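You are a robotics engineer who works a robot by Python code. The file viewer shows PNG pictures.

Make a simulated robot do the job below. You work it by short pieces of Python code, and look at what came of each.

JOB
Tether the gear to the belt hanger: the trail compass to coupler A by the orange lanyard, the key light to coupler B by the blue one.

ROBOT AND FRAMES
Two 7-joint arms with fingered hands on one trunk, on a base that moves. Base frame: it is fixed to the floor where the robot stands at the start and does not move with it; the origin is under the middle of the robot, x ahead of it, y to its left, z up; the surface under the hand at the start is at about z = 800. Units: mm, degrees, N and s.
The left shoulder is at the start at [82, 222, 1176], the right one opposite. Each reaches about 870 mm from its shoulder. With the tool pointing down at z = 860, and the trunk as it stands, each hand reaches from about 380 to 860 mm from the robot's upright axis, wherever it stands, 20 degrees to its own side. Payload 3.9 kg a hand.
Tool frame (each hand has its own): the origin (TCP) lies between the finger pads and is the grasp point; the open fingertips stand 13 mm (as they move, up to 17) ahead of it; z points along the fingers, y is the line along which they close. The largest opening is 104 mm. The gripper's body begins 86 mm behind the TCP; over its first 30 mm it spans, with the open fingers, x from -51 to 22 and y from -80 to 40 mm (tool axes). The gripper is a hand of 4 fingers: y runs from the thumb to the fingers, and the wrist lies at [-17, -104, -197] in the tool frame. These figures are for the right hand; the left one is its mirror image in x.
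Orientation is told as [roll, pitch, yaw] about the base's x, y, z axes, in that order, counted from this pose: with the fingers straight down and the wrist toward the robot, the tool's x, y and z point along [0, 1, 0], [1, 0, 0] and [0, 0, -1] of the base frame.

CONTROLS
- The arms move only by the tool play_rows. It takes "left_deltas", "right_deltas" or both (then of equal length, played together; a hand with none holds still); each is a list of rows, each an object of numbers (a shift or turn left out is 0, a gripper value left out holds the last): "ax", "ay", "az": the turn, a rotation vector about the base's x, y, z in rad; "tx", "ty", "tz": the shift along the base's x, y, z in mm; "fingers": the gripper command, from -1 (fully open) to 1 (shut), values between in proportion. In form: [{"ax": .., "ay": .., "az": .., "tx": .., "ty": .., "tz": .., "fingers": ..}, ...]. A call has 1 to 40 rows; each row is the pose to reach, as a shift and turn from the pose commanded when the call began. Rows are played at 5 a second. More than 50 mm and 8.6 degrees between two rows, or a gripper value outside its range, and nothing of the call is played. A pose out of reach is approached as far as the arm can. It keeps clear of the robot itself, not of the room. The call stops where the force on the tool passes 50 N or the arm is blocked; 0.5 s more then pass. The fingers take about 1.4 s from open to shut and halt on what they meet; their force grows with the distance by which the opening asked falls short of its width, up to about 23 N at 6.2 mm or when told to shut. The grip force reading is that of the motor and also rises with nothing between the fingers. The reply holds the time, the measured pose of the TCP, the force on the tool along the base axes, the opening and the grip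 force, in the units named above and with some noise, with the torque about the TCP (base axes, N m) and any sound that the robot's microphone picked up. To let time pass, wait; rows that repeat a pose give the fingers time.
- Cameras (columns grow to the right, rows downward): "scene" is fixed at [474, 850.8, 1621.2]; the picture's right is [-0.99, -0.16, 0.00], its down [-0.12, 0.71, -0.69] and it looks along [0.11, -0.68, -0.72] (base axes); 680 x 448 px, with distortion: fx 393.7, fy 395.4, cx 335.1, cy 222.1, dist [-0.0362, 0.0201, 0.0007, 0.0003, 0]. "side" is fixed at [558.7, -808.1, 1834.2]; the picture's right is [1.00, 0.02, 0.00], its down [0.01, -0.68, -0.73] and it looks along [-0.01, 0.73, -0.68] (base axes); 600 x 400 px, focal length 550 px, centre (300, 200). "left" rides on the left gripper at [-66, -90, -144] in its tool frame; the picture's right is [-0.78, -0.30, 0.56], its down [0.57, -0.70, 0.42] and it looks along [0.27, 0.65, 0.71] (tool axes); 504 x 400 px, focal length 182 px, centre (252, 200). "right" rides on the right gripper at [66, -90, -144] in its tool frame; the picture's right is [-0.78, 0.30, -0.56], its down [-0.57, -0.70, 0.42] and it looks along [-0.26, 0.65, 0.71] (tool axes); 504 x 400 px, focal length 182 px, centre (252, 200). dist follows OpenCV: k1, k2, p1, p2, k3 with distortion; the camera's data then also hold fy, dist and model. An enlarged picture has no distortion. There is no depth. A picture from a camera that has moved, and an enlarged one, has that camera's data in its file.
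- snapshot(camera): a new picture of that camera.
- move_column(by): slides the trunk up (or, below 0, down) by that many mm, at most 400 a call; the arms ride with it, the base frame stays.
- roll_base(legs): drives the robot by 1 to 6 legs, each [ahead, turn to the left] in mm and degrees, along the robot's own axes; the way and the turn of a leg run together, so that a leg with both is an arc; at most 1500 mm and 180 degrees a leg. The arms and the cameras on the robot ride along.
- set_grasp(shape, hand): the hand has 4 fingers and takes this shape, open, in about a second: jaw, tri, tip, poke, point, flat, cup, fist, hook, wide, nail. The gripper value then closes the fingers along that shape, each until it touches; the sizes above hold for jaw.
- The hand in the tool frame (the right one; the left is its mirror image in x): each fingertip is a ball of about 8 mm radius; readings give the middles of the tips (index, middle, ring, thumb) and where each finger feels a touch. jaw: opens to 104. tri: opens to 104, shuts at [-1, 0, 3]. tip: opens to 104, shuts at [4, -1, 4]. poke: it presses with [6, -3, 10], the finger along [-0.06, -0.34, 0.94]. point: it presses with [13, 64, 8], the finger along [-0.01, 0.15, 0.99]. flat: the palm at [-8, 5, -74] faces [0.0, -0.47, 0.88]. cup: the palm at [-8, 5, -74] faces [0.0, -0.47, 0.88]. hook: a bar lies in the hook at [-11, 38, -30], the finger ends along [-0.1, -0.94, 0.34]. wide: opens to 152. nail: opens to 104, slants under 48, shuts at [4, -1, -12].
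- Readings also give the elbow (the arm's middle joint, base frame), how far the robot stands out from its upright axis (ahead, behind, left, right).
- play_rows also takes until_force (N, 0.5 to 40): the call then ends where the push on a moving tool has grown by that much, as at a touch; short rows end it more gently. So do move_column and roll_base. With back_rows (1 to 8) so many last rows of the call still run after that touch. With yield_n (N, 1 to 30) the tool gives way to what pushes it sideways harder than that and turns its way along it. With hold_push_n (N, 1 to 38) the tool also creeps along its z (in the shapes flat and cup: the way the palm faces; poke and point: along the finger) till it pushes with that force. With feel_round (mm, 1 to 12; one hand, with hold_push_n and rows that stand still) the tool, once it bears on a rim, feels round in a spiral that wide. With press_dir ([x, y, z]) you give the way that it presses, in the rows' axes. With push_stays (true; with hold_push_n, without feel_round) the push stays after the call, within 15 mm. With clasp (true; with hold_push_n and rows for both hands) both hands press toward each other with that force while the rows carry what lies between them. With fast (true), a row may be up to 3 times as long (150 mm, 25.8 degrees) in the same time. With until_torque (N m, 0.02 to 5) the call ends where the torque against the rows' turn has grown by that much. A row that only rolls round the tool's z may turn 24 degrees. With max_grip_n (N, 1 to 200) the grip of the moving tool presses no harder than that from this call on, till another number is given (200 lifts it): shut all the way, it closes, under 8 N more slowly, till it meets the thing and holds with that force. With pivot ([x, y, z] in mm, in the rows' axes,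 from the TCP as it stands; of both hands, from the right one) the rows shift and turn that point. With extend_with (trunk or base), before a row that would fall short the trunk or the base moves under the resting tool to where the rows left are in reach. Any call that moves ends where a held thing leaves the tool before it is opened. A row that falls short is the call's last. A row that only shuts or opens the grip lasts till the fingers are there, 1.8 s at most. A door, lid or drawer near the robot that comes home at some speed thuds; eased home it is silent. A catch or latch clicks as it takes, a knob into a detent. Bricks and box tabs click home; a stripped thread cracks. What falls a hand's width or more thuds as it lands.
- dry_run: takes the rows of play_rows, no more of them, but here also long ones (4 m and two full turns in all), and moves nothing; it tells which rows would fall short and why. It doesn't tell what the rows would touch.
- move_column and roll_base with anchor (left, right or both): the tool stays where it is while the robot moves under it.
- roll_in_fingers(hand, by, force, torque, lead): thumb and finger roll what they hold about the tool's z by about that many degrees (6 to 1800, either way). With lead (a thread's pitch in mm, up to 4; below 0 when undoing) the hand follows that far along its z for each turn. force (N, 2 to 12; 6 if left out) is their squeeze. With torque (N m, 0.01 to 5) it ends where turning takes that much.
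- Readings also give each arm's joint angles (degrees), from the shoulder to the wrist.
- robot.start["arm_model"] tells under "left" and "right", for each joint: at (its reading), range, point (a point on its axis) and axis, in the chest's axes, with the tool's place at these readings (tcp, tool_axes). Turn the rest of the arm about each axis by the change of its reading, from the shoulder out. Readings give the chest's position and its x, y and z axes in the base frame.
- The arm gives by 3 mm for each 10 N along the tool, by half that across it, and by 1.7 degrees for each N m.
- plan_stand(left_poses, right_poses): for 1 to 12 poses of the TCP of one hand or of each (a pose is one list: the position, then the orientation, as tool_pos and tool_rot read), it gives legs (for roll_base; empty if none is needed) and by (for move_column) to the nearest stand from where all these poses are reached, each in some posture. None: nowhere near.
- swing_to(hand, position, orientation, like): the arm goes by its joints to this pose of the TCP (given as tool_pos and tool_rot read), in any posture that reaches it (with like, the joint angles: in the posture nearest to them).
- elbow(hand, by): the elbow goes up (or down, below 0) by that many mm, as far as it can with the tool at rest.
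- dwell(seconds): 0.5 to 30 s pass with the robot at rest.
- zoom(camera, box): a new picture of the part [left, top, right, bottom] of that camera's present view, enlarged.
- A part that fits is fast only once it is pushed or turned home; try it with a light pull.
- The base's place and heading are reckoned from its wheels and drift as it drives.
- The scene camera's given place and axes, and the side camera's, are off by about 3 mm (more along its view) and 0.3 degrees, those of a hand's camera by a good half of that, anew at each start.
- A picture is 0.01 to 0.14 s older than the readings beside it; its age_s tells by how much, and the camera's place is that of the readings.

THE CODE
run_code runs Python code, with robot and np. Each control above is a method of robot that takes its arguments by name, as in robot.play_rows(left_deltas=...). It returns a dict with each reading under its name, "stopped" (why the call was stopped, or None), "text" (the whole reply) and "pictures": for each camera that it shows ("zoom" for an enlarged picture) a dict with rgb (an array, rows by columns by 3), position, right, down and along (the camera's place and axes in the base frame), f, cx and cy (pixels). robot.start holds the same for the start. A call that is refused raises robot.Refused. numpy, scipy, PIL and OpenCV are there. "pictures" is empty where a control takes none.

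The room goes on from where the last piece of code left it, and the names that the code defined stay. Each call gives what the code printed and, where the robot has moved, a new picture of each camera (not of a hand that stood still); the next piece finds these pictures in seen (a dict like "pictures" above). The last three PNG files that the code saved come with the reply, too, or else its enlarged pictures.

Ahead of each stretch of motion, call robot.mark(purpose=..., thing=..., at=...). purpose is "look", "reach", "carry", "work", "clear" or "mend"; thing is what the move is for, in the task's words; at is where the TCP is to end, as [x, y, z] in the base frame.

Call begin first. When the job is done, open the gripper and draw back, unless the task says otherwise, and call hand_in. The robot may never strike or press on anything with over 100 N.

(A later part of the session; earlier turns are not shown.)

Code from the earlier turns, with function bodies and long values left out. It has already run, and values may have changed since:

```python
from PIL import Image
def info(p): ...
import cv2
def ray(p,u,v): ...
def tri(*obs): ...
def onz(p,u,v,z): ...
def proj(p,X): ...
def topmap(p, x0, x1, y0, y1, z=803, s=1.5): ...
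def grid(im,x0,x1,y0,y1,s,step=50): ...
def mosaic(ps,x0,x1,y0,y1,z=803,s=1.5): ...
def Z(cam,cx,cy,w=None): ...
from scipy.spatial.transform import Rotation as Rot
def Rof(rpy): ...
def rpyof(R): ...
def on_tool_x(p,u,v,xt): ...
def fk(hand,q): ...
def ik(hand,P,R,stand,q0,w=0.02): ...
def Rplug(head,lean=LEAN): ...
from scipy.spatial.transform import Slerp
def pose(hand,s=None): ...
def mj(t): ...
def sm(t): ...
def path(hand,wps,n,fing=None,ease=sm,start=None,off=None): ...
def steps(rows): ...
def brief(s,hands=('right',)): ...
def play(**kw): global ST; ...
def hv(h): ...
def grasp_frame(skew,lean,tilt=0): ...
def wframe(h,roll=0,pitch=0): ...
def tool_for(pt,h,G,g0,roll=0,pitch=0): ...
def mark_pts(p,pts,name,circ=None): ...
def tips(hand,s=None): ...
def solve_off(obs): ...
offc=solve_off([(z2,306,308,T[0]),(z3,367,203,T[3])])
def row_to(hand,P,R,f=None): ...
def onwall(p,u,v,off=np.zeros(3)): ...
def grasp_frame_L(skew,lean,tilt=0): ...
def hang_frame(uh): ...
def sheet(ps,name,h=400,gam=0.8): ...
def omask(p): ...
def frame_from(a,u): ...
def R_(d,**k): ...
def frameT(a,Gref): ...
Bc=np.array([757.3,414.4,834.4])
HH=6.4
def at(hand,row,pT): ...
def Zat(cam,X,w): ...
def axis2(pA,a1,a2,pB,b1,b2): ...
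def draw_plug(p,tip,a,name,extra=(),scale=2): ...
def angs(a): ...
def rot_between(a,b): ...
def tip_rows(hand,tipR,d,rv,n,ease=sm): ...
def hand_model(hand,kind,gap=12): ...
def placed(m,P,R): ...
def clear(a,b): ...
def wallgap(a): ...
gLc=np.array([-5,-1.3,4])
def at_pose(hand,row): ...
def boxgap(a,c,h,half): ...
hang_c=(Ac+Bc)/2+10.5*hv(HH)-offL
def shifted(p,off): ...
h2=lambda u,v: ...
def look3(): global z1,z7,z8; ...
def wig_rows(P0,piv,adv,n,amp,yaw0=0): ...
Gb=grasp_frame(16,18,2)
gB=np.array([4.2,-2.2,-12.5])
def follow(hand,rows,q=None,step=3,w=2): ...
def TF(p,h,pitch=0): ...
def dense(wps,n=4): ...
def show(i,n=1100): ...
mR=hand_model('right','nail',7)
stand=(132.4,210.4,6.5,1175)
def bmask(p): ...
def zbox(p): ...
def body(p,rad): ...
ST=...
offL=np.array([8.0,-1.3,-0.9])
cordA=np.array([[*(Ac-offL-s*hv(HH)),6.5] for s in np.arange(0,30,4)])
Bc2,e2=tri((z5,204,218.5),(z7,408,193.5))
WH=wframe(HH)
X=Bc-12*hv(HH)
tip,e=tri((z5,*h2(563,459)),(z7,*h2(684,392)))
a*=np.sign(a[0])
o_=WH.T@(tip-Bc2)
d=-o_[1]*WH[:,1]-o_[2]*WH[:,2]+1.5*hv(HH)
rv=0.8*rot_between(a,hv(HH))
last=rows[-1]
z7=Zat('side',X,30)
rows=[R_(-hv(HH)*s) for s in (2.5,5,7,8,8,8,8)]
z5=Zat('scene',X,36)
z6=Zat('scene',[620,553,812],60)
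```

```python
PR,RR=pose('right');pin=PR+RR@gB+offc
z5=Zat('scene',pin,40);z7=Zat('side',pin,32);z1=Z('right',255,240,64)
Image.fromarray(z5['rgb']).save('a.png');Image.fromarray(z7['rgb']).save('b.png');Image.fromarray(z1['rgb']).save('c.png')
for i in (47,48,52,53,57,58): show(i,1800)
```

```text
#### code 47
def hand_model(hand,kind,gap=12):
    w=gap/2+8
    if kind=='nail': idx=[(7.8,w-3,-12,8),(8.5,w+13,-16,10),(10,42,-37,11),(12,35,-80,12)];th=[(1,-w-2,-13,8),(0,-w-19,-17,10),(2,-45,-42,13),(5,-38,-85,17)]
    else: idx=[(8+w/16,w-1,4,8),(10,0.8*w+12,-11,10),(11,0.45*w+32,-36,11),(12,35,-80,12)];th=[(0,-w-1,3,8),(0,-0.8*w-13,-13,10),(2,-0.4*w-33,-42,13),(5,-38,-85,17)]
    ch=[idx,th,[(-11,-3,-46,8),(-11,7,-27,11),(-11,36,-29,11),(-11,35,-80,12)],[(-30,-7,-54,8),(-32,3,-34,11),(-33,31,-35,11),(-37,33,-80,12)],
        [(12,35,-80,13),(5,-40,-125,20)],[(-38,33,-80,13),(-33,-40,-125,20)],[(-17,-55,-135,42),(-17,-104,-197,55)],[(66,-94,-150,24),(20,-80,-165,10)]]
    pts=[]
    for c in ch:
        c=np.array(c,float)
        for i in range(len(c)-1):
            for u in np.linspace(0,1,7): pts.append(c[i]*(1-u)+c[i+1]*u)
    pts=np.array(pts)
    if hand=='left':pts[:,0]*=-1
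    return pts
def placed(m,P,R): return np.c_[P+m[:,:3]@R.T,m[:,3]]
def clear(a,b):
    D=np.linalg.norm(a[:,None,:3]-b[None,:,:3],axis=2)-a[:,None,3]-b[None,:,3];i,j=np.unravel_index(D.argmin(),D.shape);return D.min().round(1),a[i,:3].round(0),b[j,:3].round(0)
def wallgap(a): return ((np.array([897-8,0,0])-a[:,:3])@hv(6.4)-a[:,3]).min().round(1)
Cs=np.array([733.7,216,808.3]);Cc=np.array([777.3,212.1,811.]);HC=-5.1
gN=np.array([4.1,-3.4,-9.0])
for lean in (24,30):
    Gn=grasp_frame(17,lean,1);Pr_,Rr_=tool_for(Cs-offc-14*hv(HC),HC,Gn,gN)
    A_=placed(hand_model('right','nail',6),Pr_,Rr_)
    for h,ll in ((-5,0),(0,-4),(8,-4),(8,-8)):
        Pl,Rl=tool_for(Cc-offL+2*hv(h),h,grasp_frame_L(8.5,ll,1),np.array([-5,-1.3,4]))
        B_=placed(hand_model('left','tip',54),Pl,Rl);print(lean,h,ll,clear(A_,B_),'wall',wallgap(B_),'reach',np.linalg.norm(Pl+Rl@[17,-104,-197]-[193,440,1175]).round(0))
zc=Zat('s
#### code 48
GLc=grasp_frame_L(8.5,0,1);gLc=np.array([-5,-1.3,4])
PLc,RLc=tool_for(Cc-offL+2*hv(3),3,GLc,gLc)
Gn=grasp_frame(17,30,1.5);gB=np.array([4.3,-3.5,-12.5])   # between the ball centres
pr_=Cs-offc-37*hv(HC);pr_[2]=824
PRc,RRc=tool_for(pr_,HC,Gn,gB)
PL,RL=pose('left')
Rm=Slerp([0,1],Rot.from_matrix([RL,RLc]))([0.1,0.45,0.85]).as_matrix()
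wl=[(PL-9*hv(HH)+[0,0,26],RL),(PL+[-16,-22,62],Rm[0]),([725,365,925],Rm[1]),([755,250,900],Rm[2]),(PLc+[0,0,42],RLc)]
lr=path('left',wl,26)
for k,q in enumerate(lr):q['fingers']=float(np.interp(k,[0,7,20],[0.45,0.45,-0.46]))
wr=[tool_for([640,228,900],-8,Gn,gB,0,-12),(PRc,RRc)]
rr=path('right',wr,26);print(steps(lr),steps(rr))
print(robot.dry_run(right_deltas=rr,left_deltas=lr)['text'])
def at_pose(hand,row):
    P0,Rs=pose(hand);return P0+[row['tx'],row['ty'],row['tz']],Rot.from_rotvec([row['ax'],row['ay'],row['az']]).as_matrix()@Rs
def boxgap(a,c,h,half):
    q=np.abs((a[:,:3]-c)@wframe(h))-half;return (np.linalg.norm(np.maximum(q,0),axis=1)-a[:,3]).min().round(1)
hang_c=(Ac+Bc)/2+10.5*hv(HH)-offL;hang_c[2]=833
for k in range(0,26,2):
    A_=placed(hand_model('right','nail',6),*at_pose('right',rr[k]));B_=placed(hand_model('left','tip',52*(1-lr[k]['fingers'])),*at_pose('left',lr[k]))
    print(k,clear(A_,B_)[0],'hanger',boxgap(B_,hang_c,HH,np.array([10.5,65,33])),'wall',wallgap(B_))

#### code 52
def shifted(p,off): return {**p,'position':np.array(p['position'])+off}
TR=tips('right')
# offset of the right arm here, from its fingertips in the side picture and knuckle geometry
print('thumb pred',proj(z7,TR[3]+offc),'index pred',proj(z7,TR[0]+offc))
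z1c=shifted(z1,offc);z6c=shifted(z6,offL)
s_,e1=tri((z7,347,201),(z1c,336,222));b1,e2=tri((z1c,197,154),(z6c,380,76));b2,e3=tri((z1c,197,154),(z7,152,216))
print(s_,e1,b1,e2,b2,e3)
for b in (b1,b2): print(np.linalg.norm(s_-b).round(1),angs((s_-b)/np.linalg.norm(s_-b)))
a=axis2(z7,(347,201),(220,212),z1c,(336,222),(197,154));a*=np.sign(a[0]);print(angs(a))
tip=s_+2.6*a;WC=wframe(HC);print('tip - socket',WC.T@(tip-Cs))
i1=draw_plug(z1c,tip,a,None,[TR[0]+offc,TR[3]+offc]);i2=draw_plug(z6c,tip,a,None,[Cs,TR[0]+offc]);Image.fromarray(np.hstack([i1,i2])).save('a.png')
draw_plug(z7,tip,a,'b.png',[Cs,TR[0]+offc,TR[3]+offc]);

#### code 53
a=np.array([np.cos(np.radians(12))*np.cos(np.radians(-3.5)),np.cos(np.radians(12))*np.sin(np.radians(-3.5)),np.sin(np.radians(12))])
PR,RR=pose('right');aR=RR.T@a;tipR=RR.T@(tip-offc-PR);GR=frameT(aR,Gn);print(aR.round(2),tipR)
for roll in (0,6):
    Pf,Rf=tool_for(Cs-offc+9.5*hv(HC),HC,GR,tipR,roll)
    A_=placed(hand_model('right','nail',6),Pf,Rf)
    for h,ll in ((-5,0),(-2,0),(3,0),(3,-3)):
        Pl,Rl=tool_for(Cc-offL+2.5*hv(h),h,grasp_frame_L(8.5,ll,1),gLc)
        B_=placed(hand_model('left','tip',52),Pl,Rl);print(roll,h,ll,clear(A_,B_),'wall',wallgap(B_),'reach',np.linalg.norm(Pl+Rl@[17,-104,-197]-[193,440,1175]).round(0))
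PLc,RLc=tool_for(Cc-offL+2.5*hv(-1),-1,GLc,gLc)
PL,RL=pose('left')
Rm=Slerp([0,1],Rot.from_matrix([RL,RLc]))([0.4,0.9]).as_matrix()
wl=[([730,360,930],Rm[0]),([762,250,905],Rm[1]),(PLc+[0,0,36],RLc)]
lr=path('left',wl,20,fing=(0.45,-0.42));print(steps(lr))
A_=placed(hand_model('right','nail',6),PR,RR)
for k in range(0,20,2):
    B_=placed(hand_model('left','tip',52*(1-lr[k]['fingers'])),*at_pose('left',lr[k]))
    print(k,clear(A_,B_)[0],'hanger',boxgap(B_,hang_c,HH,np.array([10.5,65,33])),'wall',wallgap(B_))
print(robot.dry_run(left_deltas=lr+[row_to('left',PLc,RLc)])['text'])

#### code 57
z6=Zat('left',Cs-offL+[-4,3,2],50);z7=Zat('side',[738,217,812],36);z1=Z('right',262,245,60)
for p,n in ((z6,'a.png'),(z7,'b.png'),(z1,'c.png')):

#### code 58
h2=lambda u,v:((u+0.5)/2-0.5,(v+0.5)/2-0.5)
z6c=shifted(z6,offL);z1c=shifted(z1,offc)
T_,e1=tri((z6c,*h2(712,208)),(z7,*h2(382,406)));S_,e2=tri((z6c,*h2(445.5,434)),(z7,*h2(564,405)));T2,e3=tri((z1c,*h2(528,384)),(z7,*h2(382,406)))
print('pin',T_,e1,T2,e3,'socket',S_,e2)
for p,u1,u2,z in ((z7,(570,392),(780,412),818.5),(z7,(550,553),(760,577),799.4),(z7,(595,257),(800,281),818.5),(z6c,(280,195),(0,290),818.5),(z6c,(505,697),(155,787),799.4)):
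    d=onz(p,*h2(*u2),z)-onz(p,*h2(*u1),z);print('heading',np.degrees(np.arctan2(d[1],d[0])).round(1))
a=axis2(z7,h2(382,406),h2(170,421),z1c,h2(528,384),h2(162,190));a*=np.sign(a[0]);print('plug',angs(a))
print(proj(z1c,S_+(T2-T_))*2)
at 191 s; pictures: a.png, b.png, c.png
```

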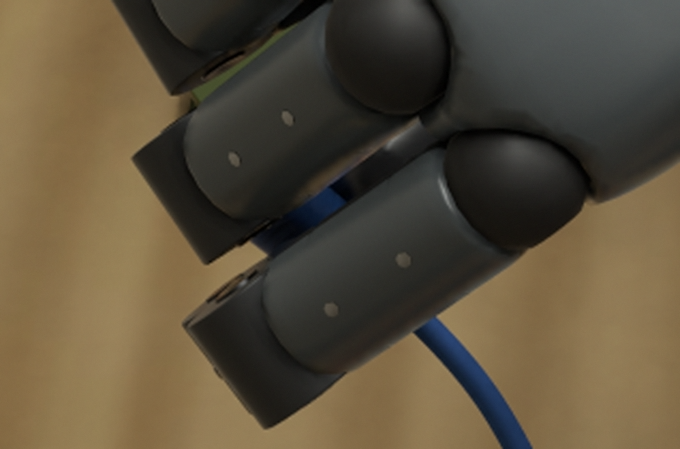

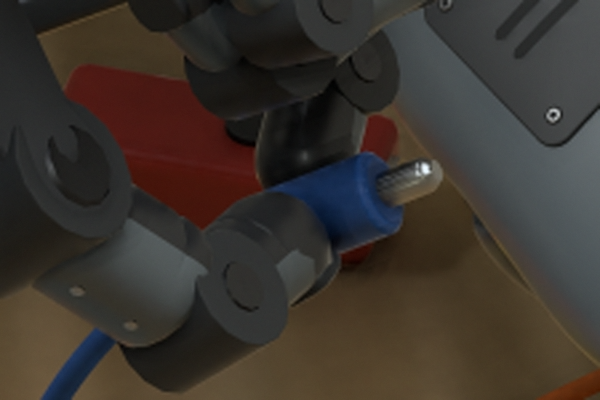

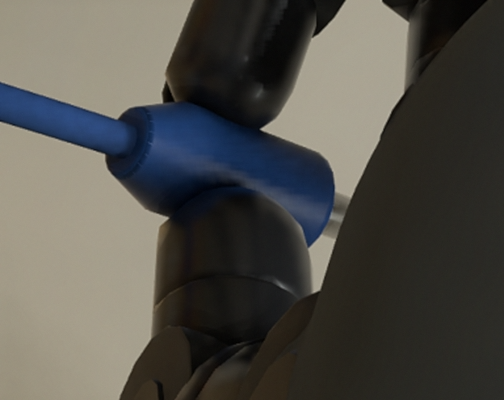

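```python
z1c=shifted(z1,offc)
a=axis2(z7,(441,174),(290,222),z1c,(128,139),(345,217));a*=np.sign(a[0]);print(angs(a))
fc,e=tri((z7,383,192),(z1c,305,203));print(fc,e)
tip=fc+9.5*a
aR=RR.T@a;tipR=RR.T@(tip-offc-PR);print(aR.round(3),'planned',Gb[:,0].round(3),tipR,'lean',np.degrees(np.arcsin(aR[2])))
draw_plug(z7,tip,a,'a.png');draw_plug(z1c,tip,a,'b.png');draw_plug(z5,tip,a,'c.png')
GR=frameT(aR,Gb)
Ks=np.array([591.2,561.7,808.5]);HK=-14.8;WK=wframe(HK)
mLk=hand_model('left','tip',25)
for ll in (0,-10,-18,-25):
    Pl,Rl=tool_for(Ks-offL+57*hv(HK)+[0,0,2],HK,grasp_frame_L(10,ll,1),gLc)
    B_=placed(mLk,Pl,Rl)
    Pf,Rf=tool_for(Ks-offc+9.5*hv(HK),HK,GR,tipR);A_=placed(mR,Pf,Rf)
    Pf2,Rf2=tool_for(Ks-offc-13*hv(HK),HK,grasp_frame(17,26,2.2),gB);A2=placed(mR,Pf2,Rf2)
    q,e,el=ik('left',Pl,Rl,stand,np.array(ST['left_joint angles']),w=0.5)
    print(ll,clear(A_,B_),clear(A2,B_)[0],'wall',wallgap(B_),round(e,1),q.round(0),el.round(0))
for P_,R_0 in ((Pf,Rf),(Pf2,Rf2)):
    q,e,el=ik('right',P_,R_0,stand,np.array([55,-10,-81,68,9,-59,46.]),w=0.5);print(round(e,1),q.round(0),el.round(0),(P_+R_0@[-17,-104,-197]).round(0))
```

```text
[-9.9 28.7]
[ 631.8  233.2 1043.3] [1. 1.]
[-0.9  0.3  0.2] planned [-0.9  0.3  0.3] [-17.3   2.3  -5.8] lean 11.339002961657881
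0 (np.float64(3.4), array([611., 577., 889.]), array([642., 587., 893.])) 17.6 wall 90.2 0.1 [ 55.  65. -78.  63. -46.  71.  71.] [ 347.  680. 1128.]
-10 (np.float64(13.4), array([615., 577., 843.]), array([650., 581., 842.])) 23.8 wall 58.0 0.1 [ 60.  58. -83.  53. -46.  80.  75.] [ 379.  655. 1123.]
-18 (np.float64(17.0), array([615., 577., 843.]), array([653., 578., 837.])) 28.2 wall 33.0 0.2 [ 63.  51. -87.  42. -47.  88.  78.] [ 405.  627. 1115.]
-25 (np.float64(19.9), array([615., 577., 843.]), array([654., 576., 831.])) 31.6 wall 12.1 0.4 [ 65.  42. -90.  28. -46.  97.  78.] [ 427.  592. 1102.]
0.0 [ 59.  -9. -81.  66.  17. -57.  50.] [ 444.  136. 1021.] [494. 480. 988.]
0.0 [ 58. -10. -87.  65.   4. -59.  52.] [ 438.  139. 1017.] [457. 483. 967.]
at 191 s; pictures: a.png, b.png, c.png
```

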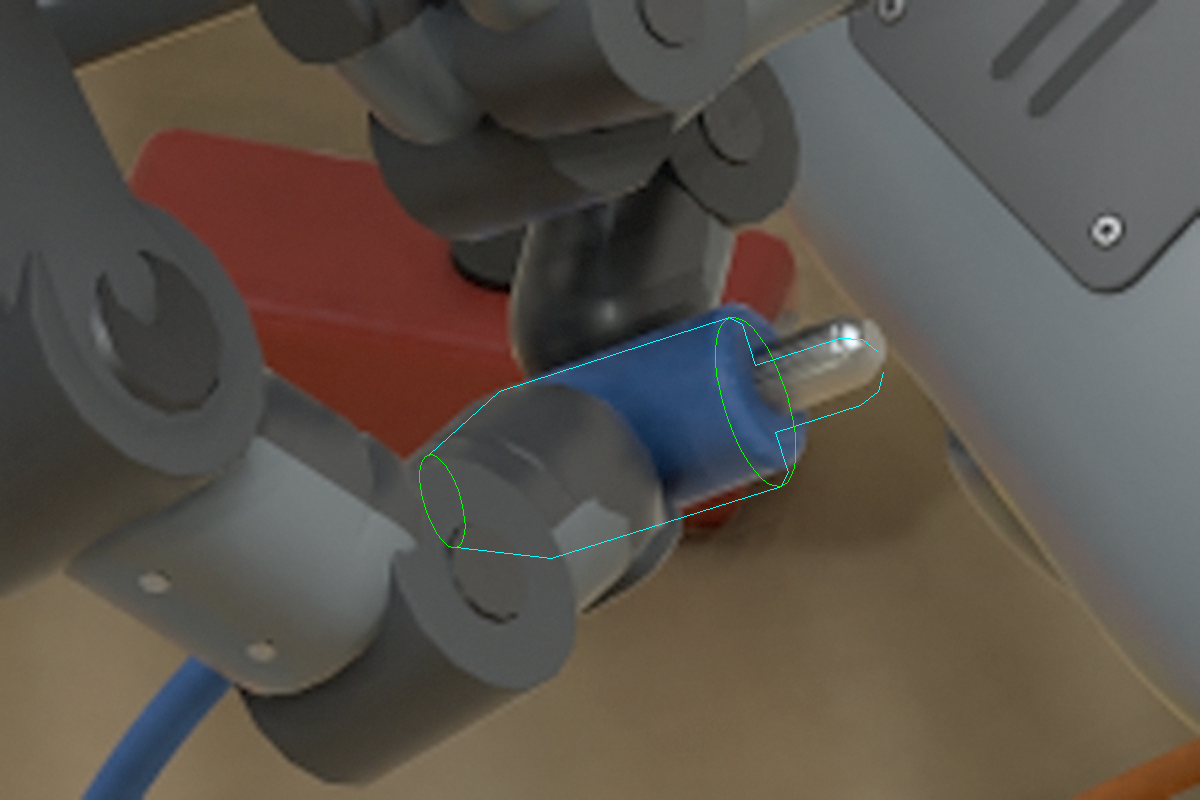

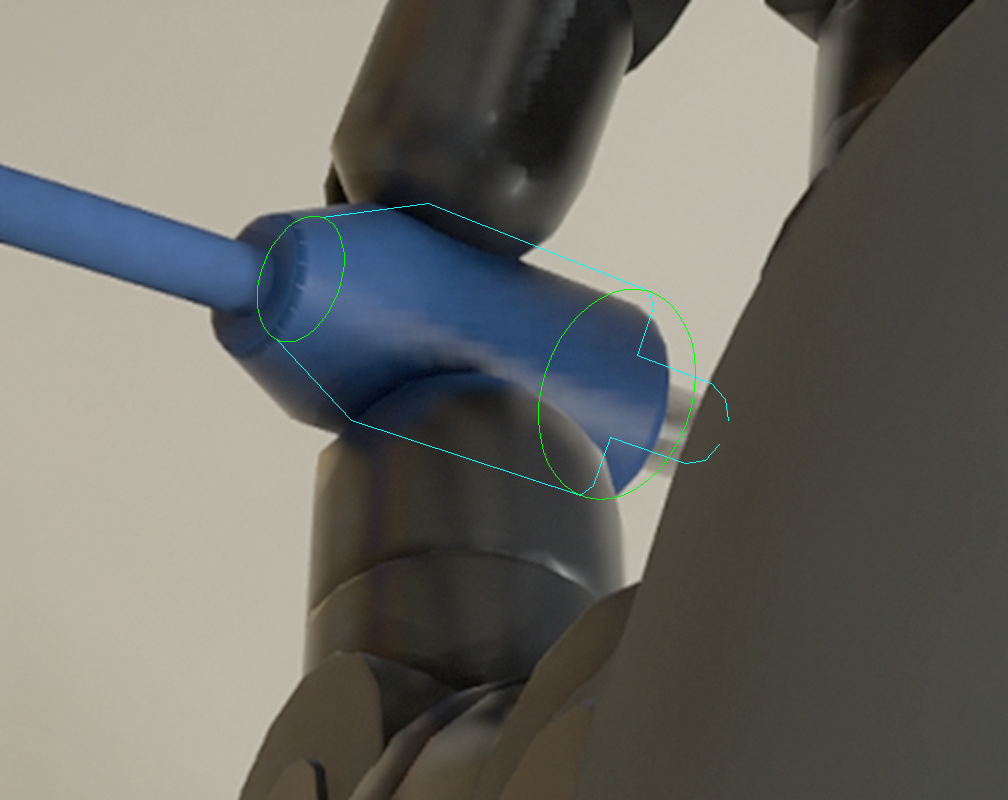

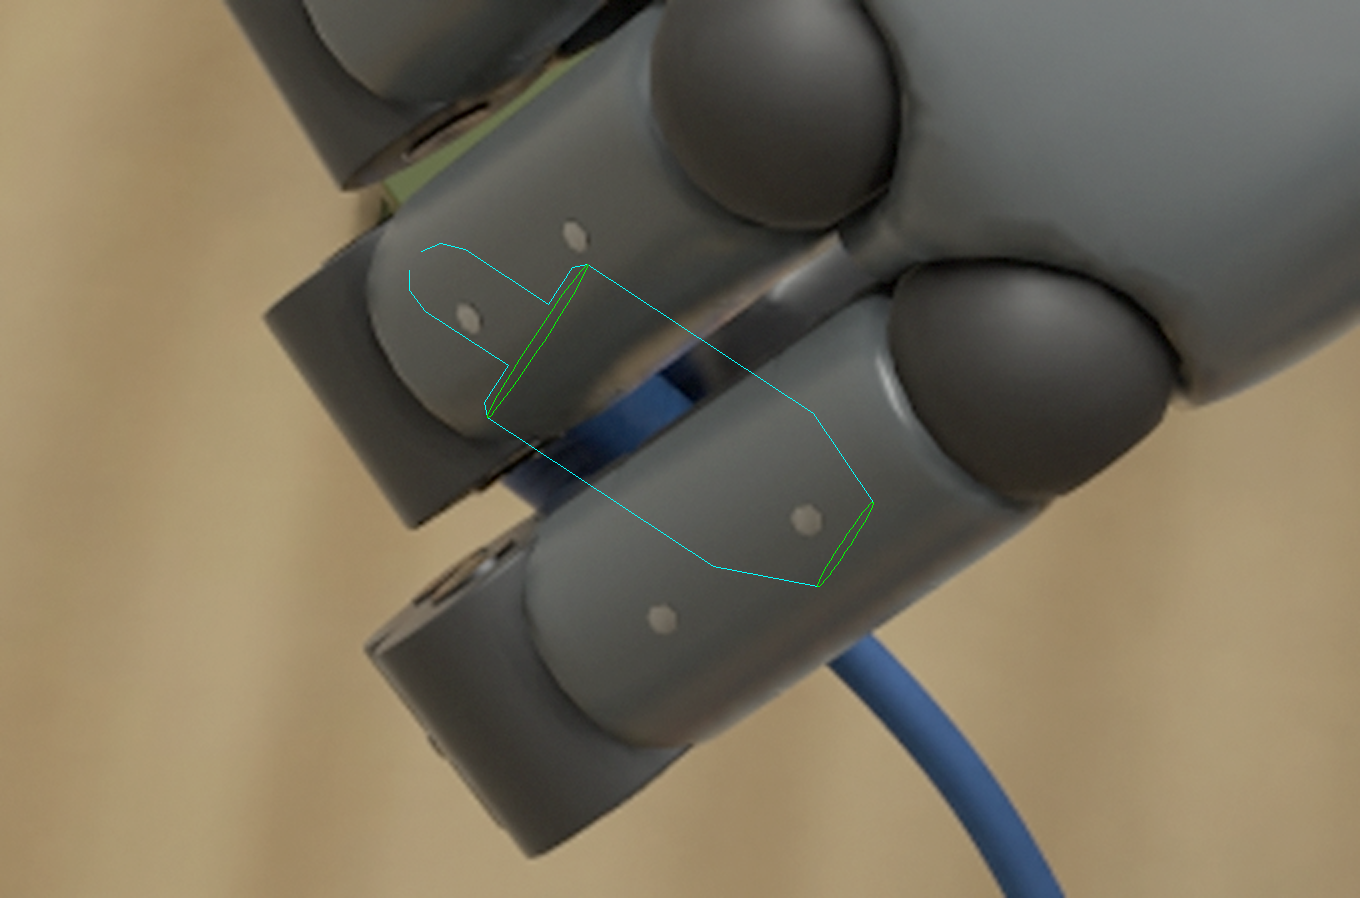

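```python
GLk=grasp_frame_L(10,-9,1)
PLk,RLk=tool_for(Ks-offL+56*hv(HK)+[0,0,2],HK,GLk,gLc)
PL,RL=pose('left');PR,RR=pose('right')
Rm=Slerp([0,1],Rot.from_matrix([RL,RLk]))([0.12,0.55,0.95]).as_matrix()
wl=[(PL-9*hv(HH)+[0,0,26],RL),(PL+[-22,12,66],Rm[0]),([675,505,925],Rm[1]),(PLk+[2,-4,72],Rm[2]),(PLk+[0,0,36],RLk)]
N=38
lr=path('left',wl,N,ease=lambda t:sm(min(1,t*1.3)))
for k,q in enumerate(lr):q['fingers']=float(np.interp(k,[0,14,26],[0.45,0.45,0.1]))
def TR_(p,h,pitch=0): return tool_for(p,h,GR,tipR,0,pitch)
PRk,RRk=TR_(Ks-offc-24*hv(HK)+[0,0,12],HK)
wr=[TR_([625,390,1085],-14,36),TR_([595,525,1010],-16,24),TR_([563,570,885],-15,6),(PRk,RRk)]
rr=path('right',wr,N,ease=lambda t:sm(max(0,(t-0.08)/0.92)));print(steps(lr),steps(rr))
print(robot.dry_run(right_deltas=rr,left_deltas=lr)['text'])
qL=np.array(ST['left_joint angles']);qR=np.array(ST['right_joint angles'])
def seg(a,b,r): return np.array([[*(a*(1-u)+b*u),r] for u in np.linspace(0,1,12)])
Brear=Bc-offL-27*hv(HH)
for k in range(1,N,3):
    Pl,Rl=at_pose('left',lr[k]);Pr,Rr=at_pose('right',rr[k])
    qL,e1,eL=ik('left',Pl,Rl,stand,qL,w=2);qR,e2,eR=ik('right',Pr,Rr,stand,qR,w=2)
    B_=np.vstack([placed(hand_model('left','tip',52*(1-lr[k]['fingers'])),Pl,Rl),seg(eL,Pl+Rl@[17,-104,-197],55)]);A_=np.vstack([placed(mR,Pr,Rr),seg(eR,Pr+Rr@[-17,-104,-197],55)])
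    print(k,clear(A_,B_)[0],'hanger',boxgap(B_,hang_c,HH,np.array([10.5,65,33])),'plugA',clear(B_,cordA)[0],'wall',wallgap(B_),'cord',np.linalg.norm(Pr+Rr@(tipR-36*aR)-Brear).round(0),round(e1,1),qL.round(0),round(e2,1),qR.round(0))
```

```text
(np.float64(17.0), np.float64(4.0)) (np.float64(25.6), np.float64(2.9))
every row is in reach
left fingertips at the last pose, as now bent (base frame): [[633.0, 538.0, 849.0], [662.0, 548.0, 905.0], [682.0, 549.0, 909.0], [643.0, 560.0, 849.0]]
right fingertips at the last pose, as now bent (base frame): [[540.0, 590.0, 823.0], [541.0, 571.0, 867.0], [554.0, 559.0, 878.0], [533.0, 567.0, 824.0]]
1 163.6 hanger 4.8 plugA 15.7 wall 86.2 cord 289.0 0.0 [ 44.  65. -71.  92. -53.   5.  79.] 0.1 [ 34.  41. -50. 142.   7. -83.  12.]
4 151.6 hanger 10.5 plugA 25.7 wall 91.9 cord 288.0 0.4 [ 47.  68. -74.  96. -53.   4.  82.] 0.1 [ 35.  40. -50. 141.   7. -83.  12.]
7 122.9 hanger 26.8 plugA 45.0 wall 97.9 cord 283.0 0.5 [ 54.  73. -78.  99. -53.   9.  88.] 0.1 [ 39.  36. -52. 139.   5. -86.  13.]
10 101.0 hanger 49.6 plugA 59.4 wall 104.6 cord 275.0 0.2 [ 58.  77. -77.  98. -50.  22.  88.] 0.2 [ 45.  29. -56. 133.   2. -89.  15.]
13 88.6 hanger 67.6 plugA 74.3 wall 114.4 cord 266.0 0.3 [ 60.  80. -77.  92. -44.  40.  85.] 0.2 [ 51.  21. -61. 125.  -2. -91.  18.]
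16 69.8 hanger 86.4 plugA 85.6 wall 120.3 cord 261.0 0.3 [ 63.  78. -79.  84. -43.  57.  84.] 0.2 [ 57.  12. -64. 114.  -4. -92.  22.]
19 43.1 hanger 81.4 plugA 90.6 wall 93.8 cord 256.0 0.3 [ 65.  74. -82.  74. -43.  70.  82.] 0.3 [ 60.   1. -66. 101.  -2. -90.  27.]
22 25.7 hanger 65.7 plugA 76.8 wall 69.9 cord 256.0 0.3 [ 66.  67. -85.  65. -43.  78.  80.] 0.3 [ 61.  -7. -68.  88.  -1. -86.  34.]
25 23.5 hanger 54.7 plugA 59.7 wall 64.5 cord 258.0 0.1 [ 65.  64. -86.  61. -43.  79.  78.] 0.2 [ 59. -12. -70.  81.   2. -80.  38.]
28 33.8 hanger 51.6 plugA 52.8 wall 62.2 cord 261.0 0.1 [ 64.  63. -86.  59. -43.  80.  77.] 0.2 [ 56. -14. -72.  75.   5. -74.  42.]
31 45.4 hanger 51.6 plugA 52.8 wall 62.1 cord 258.0 0.0 [ 64.  63. -86.  59. -43.  80.  77.] 0.1 [ 53. -13. -74.  72.   7. -68.  44.]
34 44.9 hanger 51.6 plugA 52.8 wall 62.1 cord 259.0 0.0 [ 64.  63. -86.  59. -43.  80.  77.] 0.1 [ 51. -13. -75.  69.   8. -64.  45.]
37 44.0 hanger 51.6 plugA 52.8 wall 62.1 cord 259.0 0.0 [ 64.  63. -86.  59. -43.  80.  77.] 0.1 [ 51. -13. -76.  68.   9. -63.  46.]
at 191 s; pictures: scene, side
```

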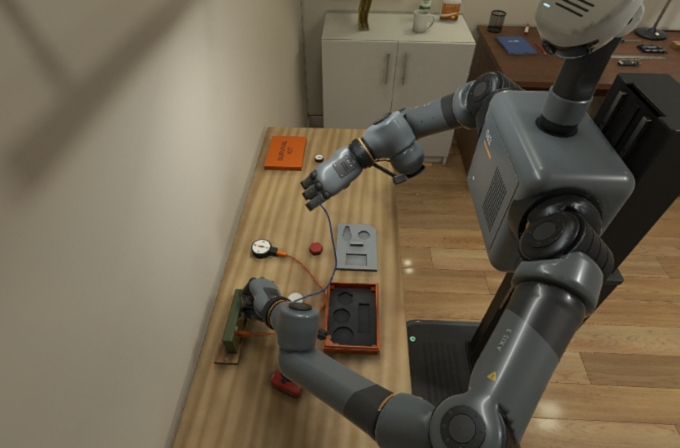

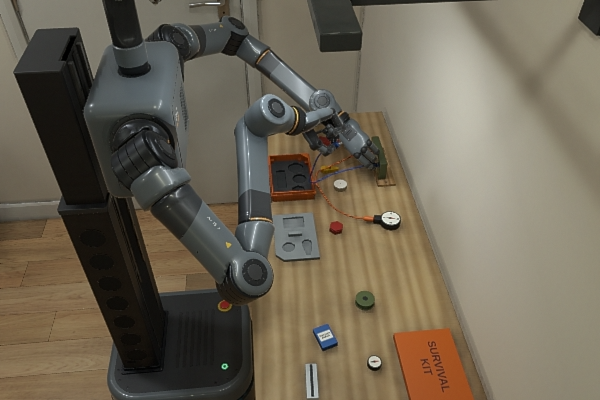

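```python
zk=Zat('scene',Ks+30*hv(HK),44)
def kbox(Ks,HK,L=64,Wd=25,top=817.3):
    Wk=wframe(HK);c=Ks*[1,1,0]
    return np.array([[c+x*Wk[:,0]+y*Wk[:,1]+[0,0,z] for x,y in ((0,-Wd/2),(L,-Wd/2),(L,Wd/2),(0,Wd/2))] for z in (799.4,top)])
def draw_key(p,Ks,HK,name=None,im=None,scale=2,col=(255,255,0)):
    if im is None: im=cv2.resize((255*(p['rgb']/255.)**0.6).astype(np.uint8),None,fx=scale,fy=scale,interpolation=cv2.INTER_CUBIC)
    f=lambda X:np.round((proj(p,X)+0.5)*scale-0.5).astype(np.int32)
    B=kbox(Ks,HK);Wk=wframe(HK)
    for lay in B: cv2.polylines(im,[np.array([f(X) for X in lay])],True,col,1)
    for i in range(4): cv2.line(im,tuple(int(v) for v in f(B[0,i])),tuple(int(v) for v in f(B[1,i])),col,1)
    cv2.polylines(im,[np.array([f(Ks+4.2*(np.cos(h)*Wk[:,1]+np.sin(h)*Wk[:,2])) for h in np.linspace(0,2*np.pi,30)])],False,(255,0,255),1)
    bc=Ks*[1,1,0]+39.6*Wk[:,0]+[0,0,819.5]
    cv2.polylines(im,[np.array([f(bc+5.5*(np.cos(h)*Wk[:,1]+np.sin(h)*Wk[:,0])) for h in np.linspace(0,2*np.pi,30)])],False,(255,0,255),1)
    if name:Image.fromarray(im).save(name)
    return im
draw_key(zk,Ks,HK,'a.png')
robot.mark(purpose='clear',thing='blue lanyard at coupler B',at=[716,426,905])
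play(left_deltas=[R_(1.5*hv(HH)),R_(1.5*hv(HH),fingers=0.45)]);brief(ST,('left',))
z5=Zat('scene',X,44);Image.fromarray(z5['rgb']).save('b.png')
```

```text
t 193.0 stopped: None
left pos [739.3, 414.6, 840.0] rot [39.3, -11.5, -72.1] F [0.0, 0.0, -0.5] M [0.02, -0.01, -0.01] gap 29.9 grip 0.0
   tips [[-8.4, 21.5, 3.8], [10.9, -2.5, -47.2], [29.7, -7.7, -55.0], [0.0, -22.1, 3.3]] q [42.9, 65.3, -70.1, 92.9, -53.2, 5.0, 78.2] elbow [321.6, 687.3, 1090.5]
  > right_touch: [[6.4, 2.5, -9.6], -, -, [2.3, -8.9, -11.0]]
  > left joints allow a turn about the tool's z of: [200.0, -190.0]
at 193 s; pictures: scene, left, side, a.png, b.png
```

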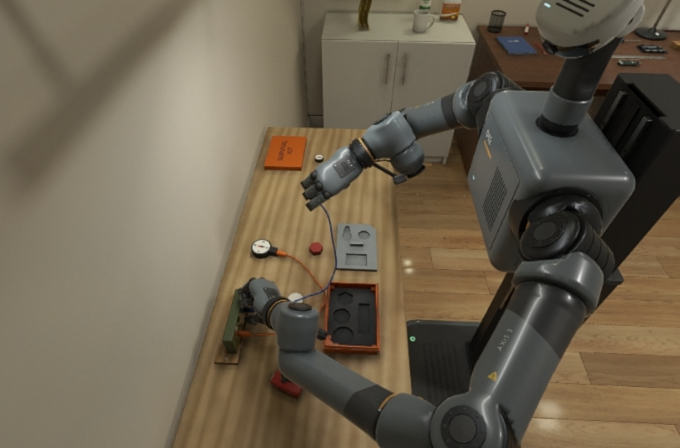

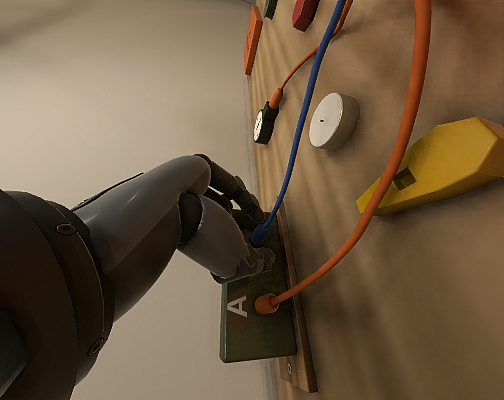

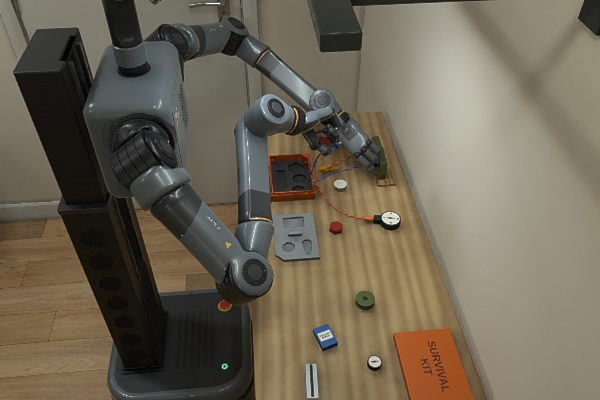

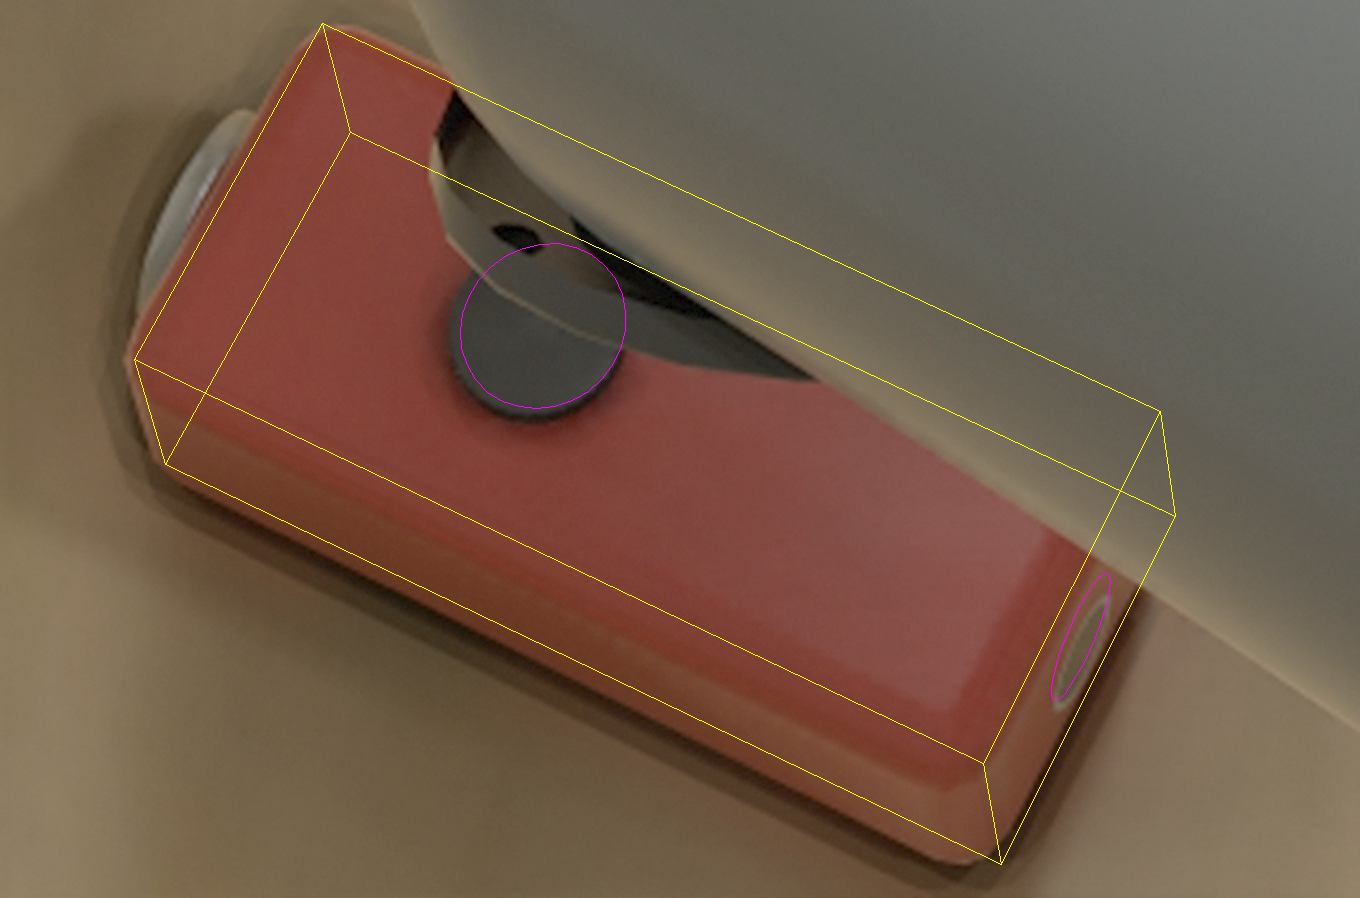

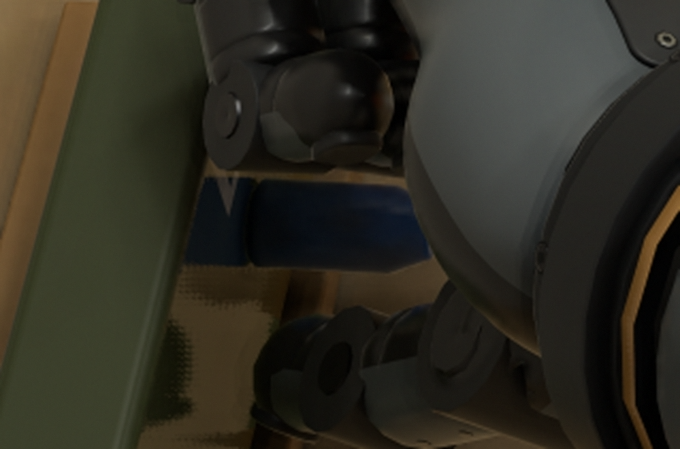

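```python
print(onz(zk,*h2(1081,655),808.4))
Ks=np.array([591.3,562.6,808.4])
PLk,RLk=tool_for(Ks-offL+56*hv(HK)+[0,0,2],HK,GLk,gLc)
PL,RL=pose('left');PR,RR=pose('right')
Rm=Slerp([0,1],Rot.from_matrix([RL,RLk]))([0.12,0.55,0.95]).as_matrix()
wl=[(PL-10*hv(HH)+[0,0,26],RL),(PL+[-22,12,66],Rm[0]),([678,505,925],Rm[1]),(PLk+[3,-4,72],Rm[2]),(PLk+[0,0,34],RLk)]
N=40
lr=path('left',wl,N,ease=lambda t:sm(min(1,t*1.4)))
for k,q in enumerate(lr):q['fingers']=float(np.interp(k,[0,14,26],[0.45,0.45,0.12]))
PRk,RRk=TR_(Ks-offc-22*hv(HK)+[0,0,10],HK)
wr=[TR_([612,390,1080],-14,36),TR_([580,525,1005],-16,24),TR_([556,571,885],-15,6),(PRk,RRk)]
rr=path('right',wr,N,ease=lambda t:sm(max(0,(t-0.1)/0.9)));print(steps(lr),steps(rr))
print(min(clear(placed(mR,*at_pose('right',rr[k])),placed(hand_model('left','tip',52*(1-lr[k]['fingers'])),*at_pose('left',lr[k])))[0] for k in range(N)))
r=robot.dry_run(right_deltas=rr,left_deltas=lr)['text'];print(r)
assert r.startswith('every')
robot.mark(purpose='carry',thing='blue lanyard to key light',at=[float(v) for v in PRk])
play(left_deltas=lr,right_deltas=rr);brief(ST,('left','right'))
z7=Zat('side',Ks+10*hv(HK),56);z6=Zat('left',Ks-offL+15*hv(HK),130);z1=Zat('right',Ks-offc-15*hv(HK),90)
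Image.fromarray(z7['rgb']).save('a.png');draw_key(shifted(z6,offL),Ks,HK,'b.png');draw_key(shifted(z1,offc),Ks,HK,'c.png');
```

```text
[590.9 562.8 808.4]
(np.float64(17.3), np.float64(4.1)) (np.float64(24.5), np.float64(3.0))
35.7
every row is in reach
left fingertips at the last pose, as now bent (base frame): [[631.0, 529.0, 847.0], [661.0, 550.0, 894.0], [681.0, 552.0, 899.0], [644.0, 572.0, 847.0]]
right fingertips at the last pose, as now bent (base frame): [[543.0, 590.0, 820.0], [544.0, 572.0, 865.0], [556.0, 559.0, 876.0], [536.0, 567.0, 822.0]]
t 201.2 stopped: None
left pos [641.5, 549.0, 849.2] rot [-9.2, 0.5, -94.9] F [0.6, 0.5, -0.4] M [-0.02, -0.01, 0.0] gap 45.6 grip 0.2
   tips [[-8.9, 30.1, 3.8], [11.6, -2.5, -45.6], [30.4, -6.8, -53.9], [0.8, -31.1, 2.9]] q [64.4, 63.8, -87.6, 59.9, -42.5, 79.0, 76.5] elbow [372.1, 666.8, 1152.2]
right pos [547.4, 578.8, 809.2] rot [-10.3, -4.7, 55.2] F [-0.5, -0.1, 0.2] M [-0.02, 0.02, 0.0] gap 6.2 grip 3.7
   tips [[8.0, 8.0, -11.3], [-10.9, -3.1, -55.3], [-29.9, -5.8, -60.4], [0.9, -15.3, -13.0]] q [78.4, -7.4, -98.1, 72.0, 30.9, -54.4, 71.3] elbow [480.1, 151.9, 1096.3]
  > right_touch: [[4.8, 2.7, -9.2], -, -, [2.7, -8.7, -11.7]]
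  > left joints allow a turn about the tool's z of: [270.0, -70.0]
  > right joints allow a turn about the tool's z of: [20.0, -40.0]
at 201 s; pictures: scene, right, left, side, a.png, b.png, c.png
```

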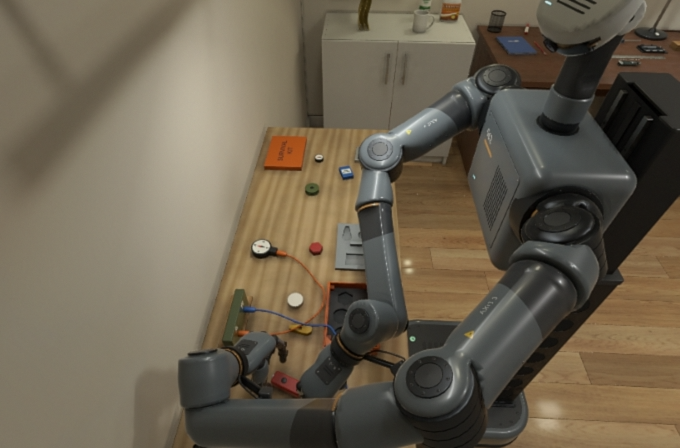

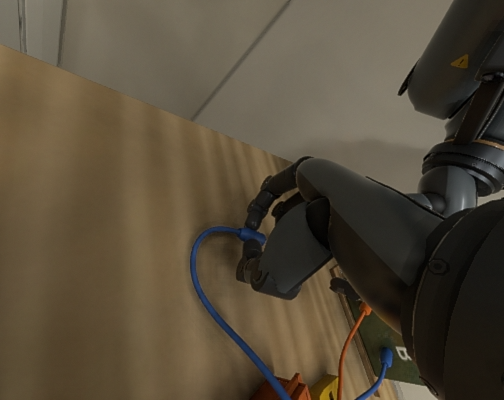

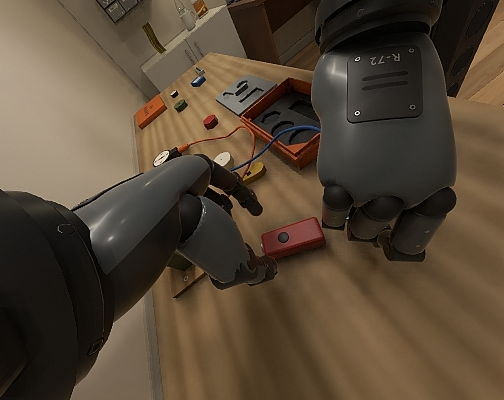

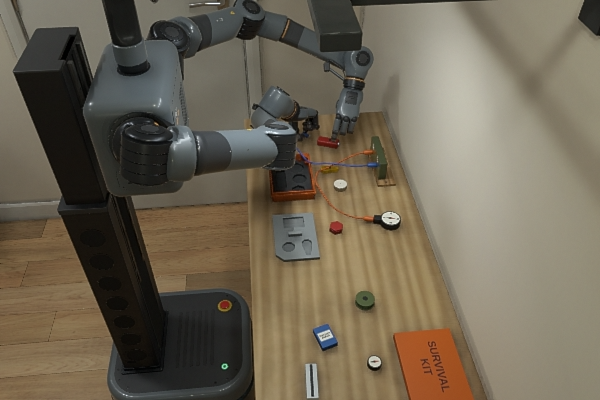

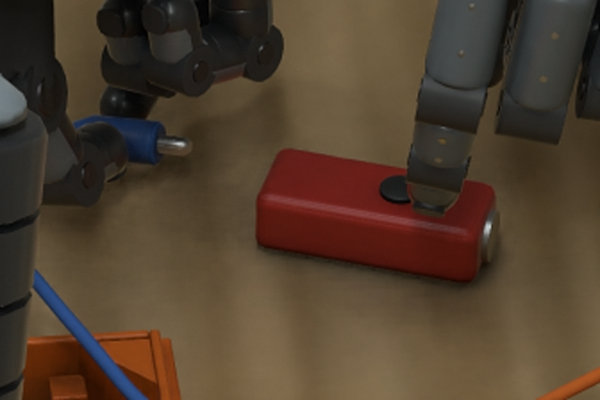

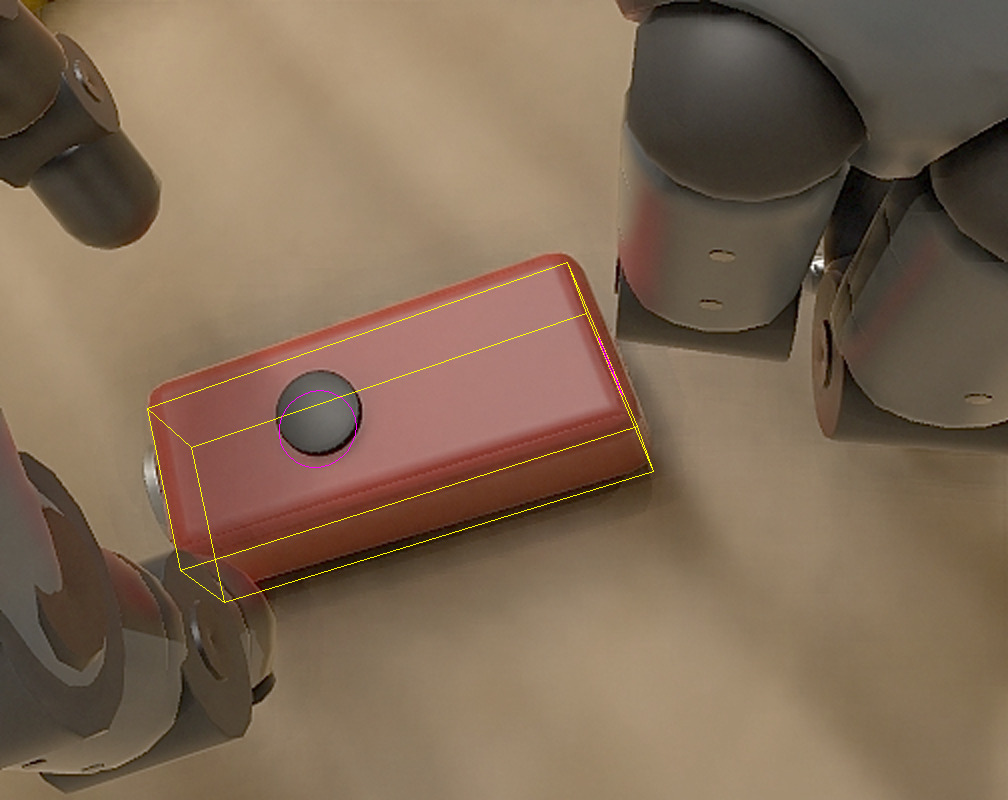

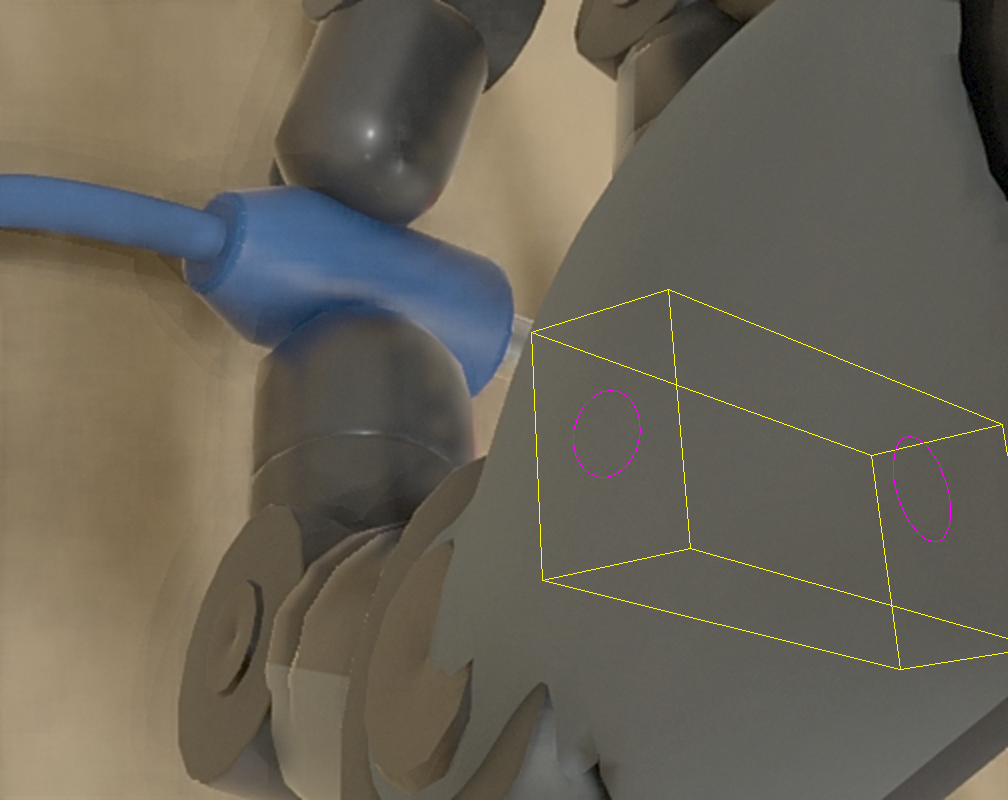

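```python
TL=tips('left');TR=tips('right');print(TL,TR)
def circ(im,p,X,rad,scale=2,col=(0,255,255)):
    u,v=(proj(p,X)+0.5)*scale-0.5;z=(np.array(X)-p['position'])@p['along'];cv2.circle(im,(int(round(u)),int(round(v))),int(round(scale*p['f']*rad/z)),col,1)
z5=Zat('scene',Ks+22*hv(HK)+[0,0,10],70);z7=Zat('side',Ks+15*hv(HK)+[0,0,5],50)
for p,n in ((z5,'a.png'),(z7,'b.png'),(shifted(z6,offL),'c.png')):
    im=draw_key(p,Ks,HK)
    for X in (TL[0]+offL,TL[3]+offL,TR[0]+offc,TR[3]+offc):circ(im,p,X,7.5)
    Image.fromarray(im).save(n)
```

```text
[[629.6 519.8 846.6]
 [660.4 549.5 892.4]
 [680.5 552.1 897.6]
 [644.5 580.  846.5]] [[543.4 590.3 819.5]
 [543.7 572.  865.1]
 [556.4 559.1 873.3]
 [535.5 567.3 820.5]]
at 201 s; pictures: a.png, b.png, c.png
```

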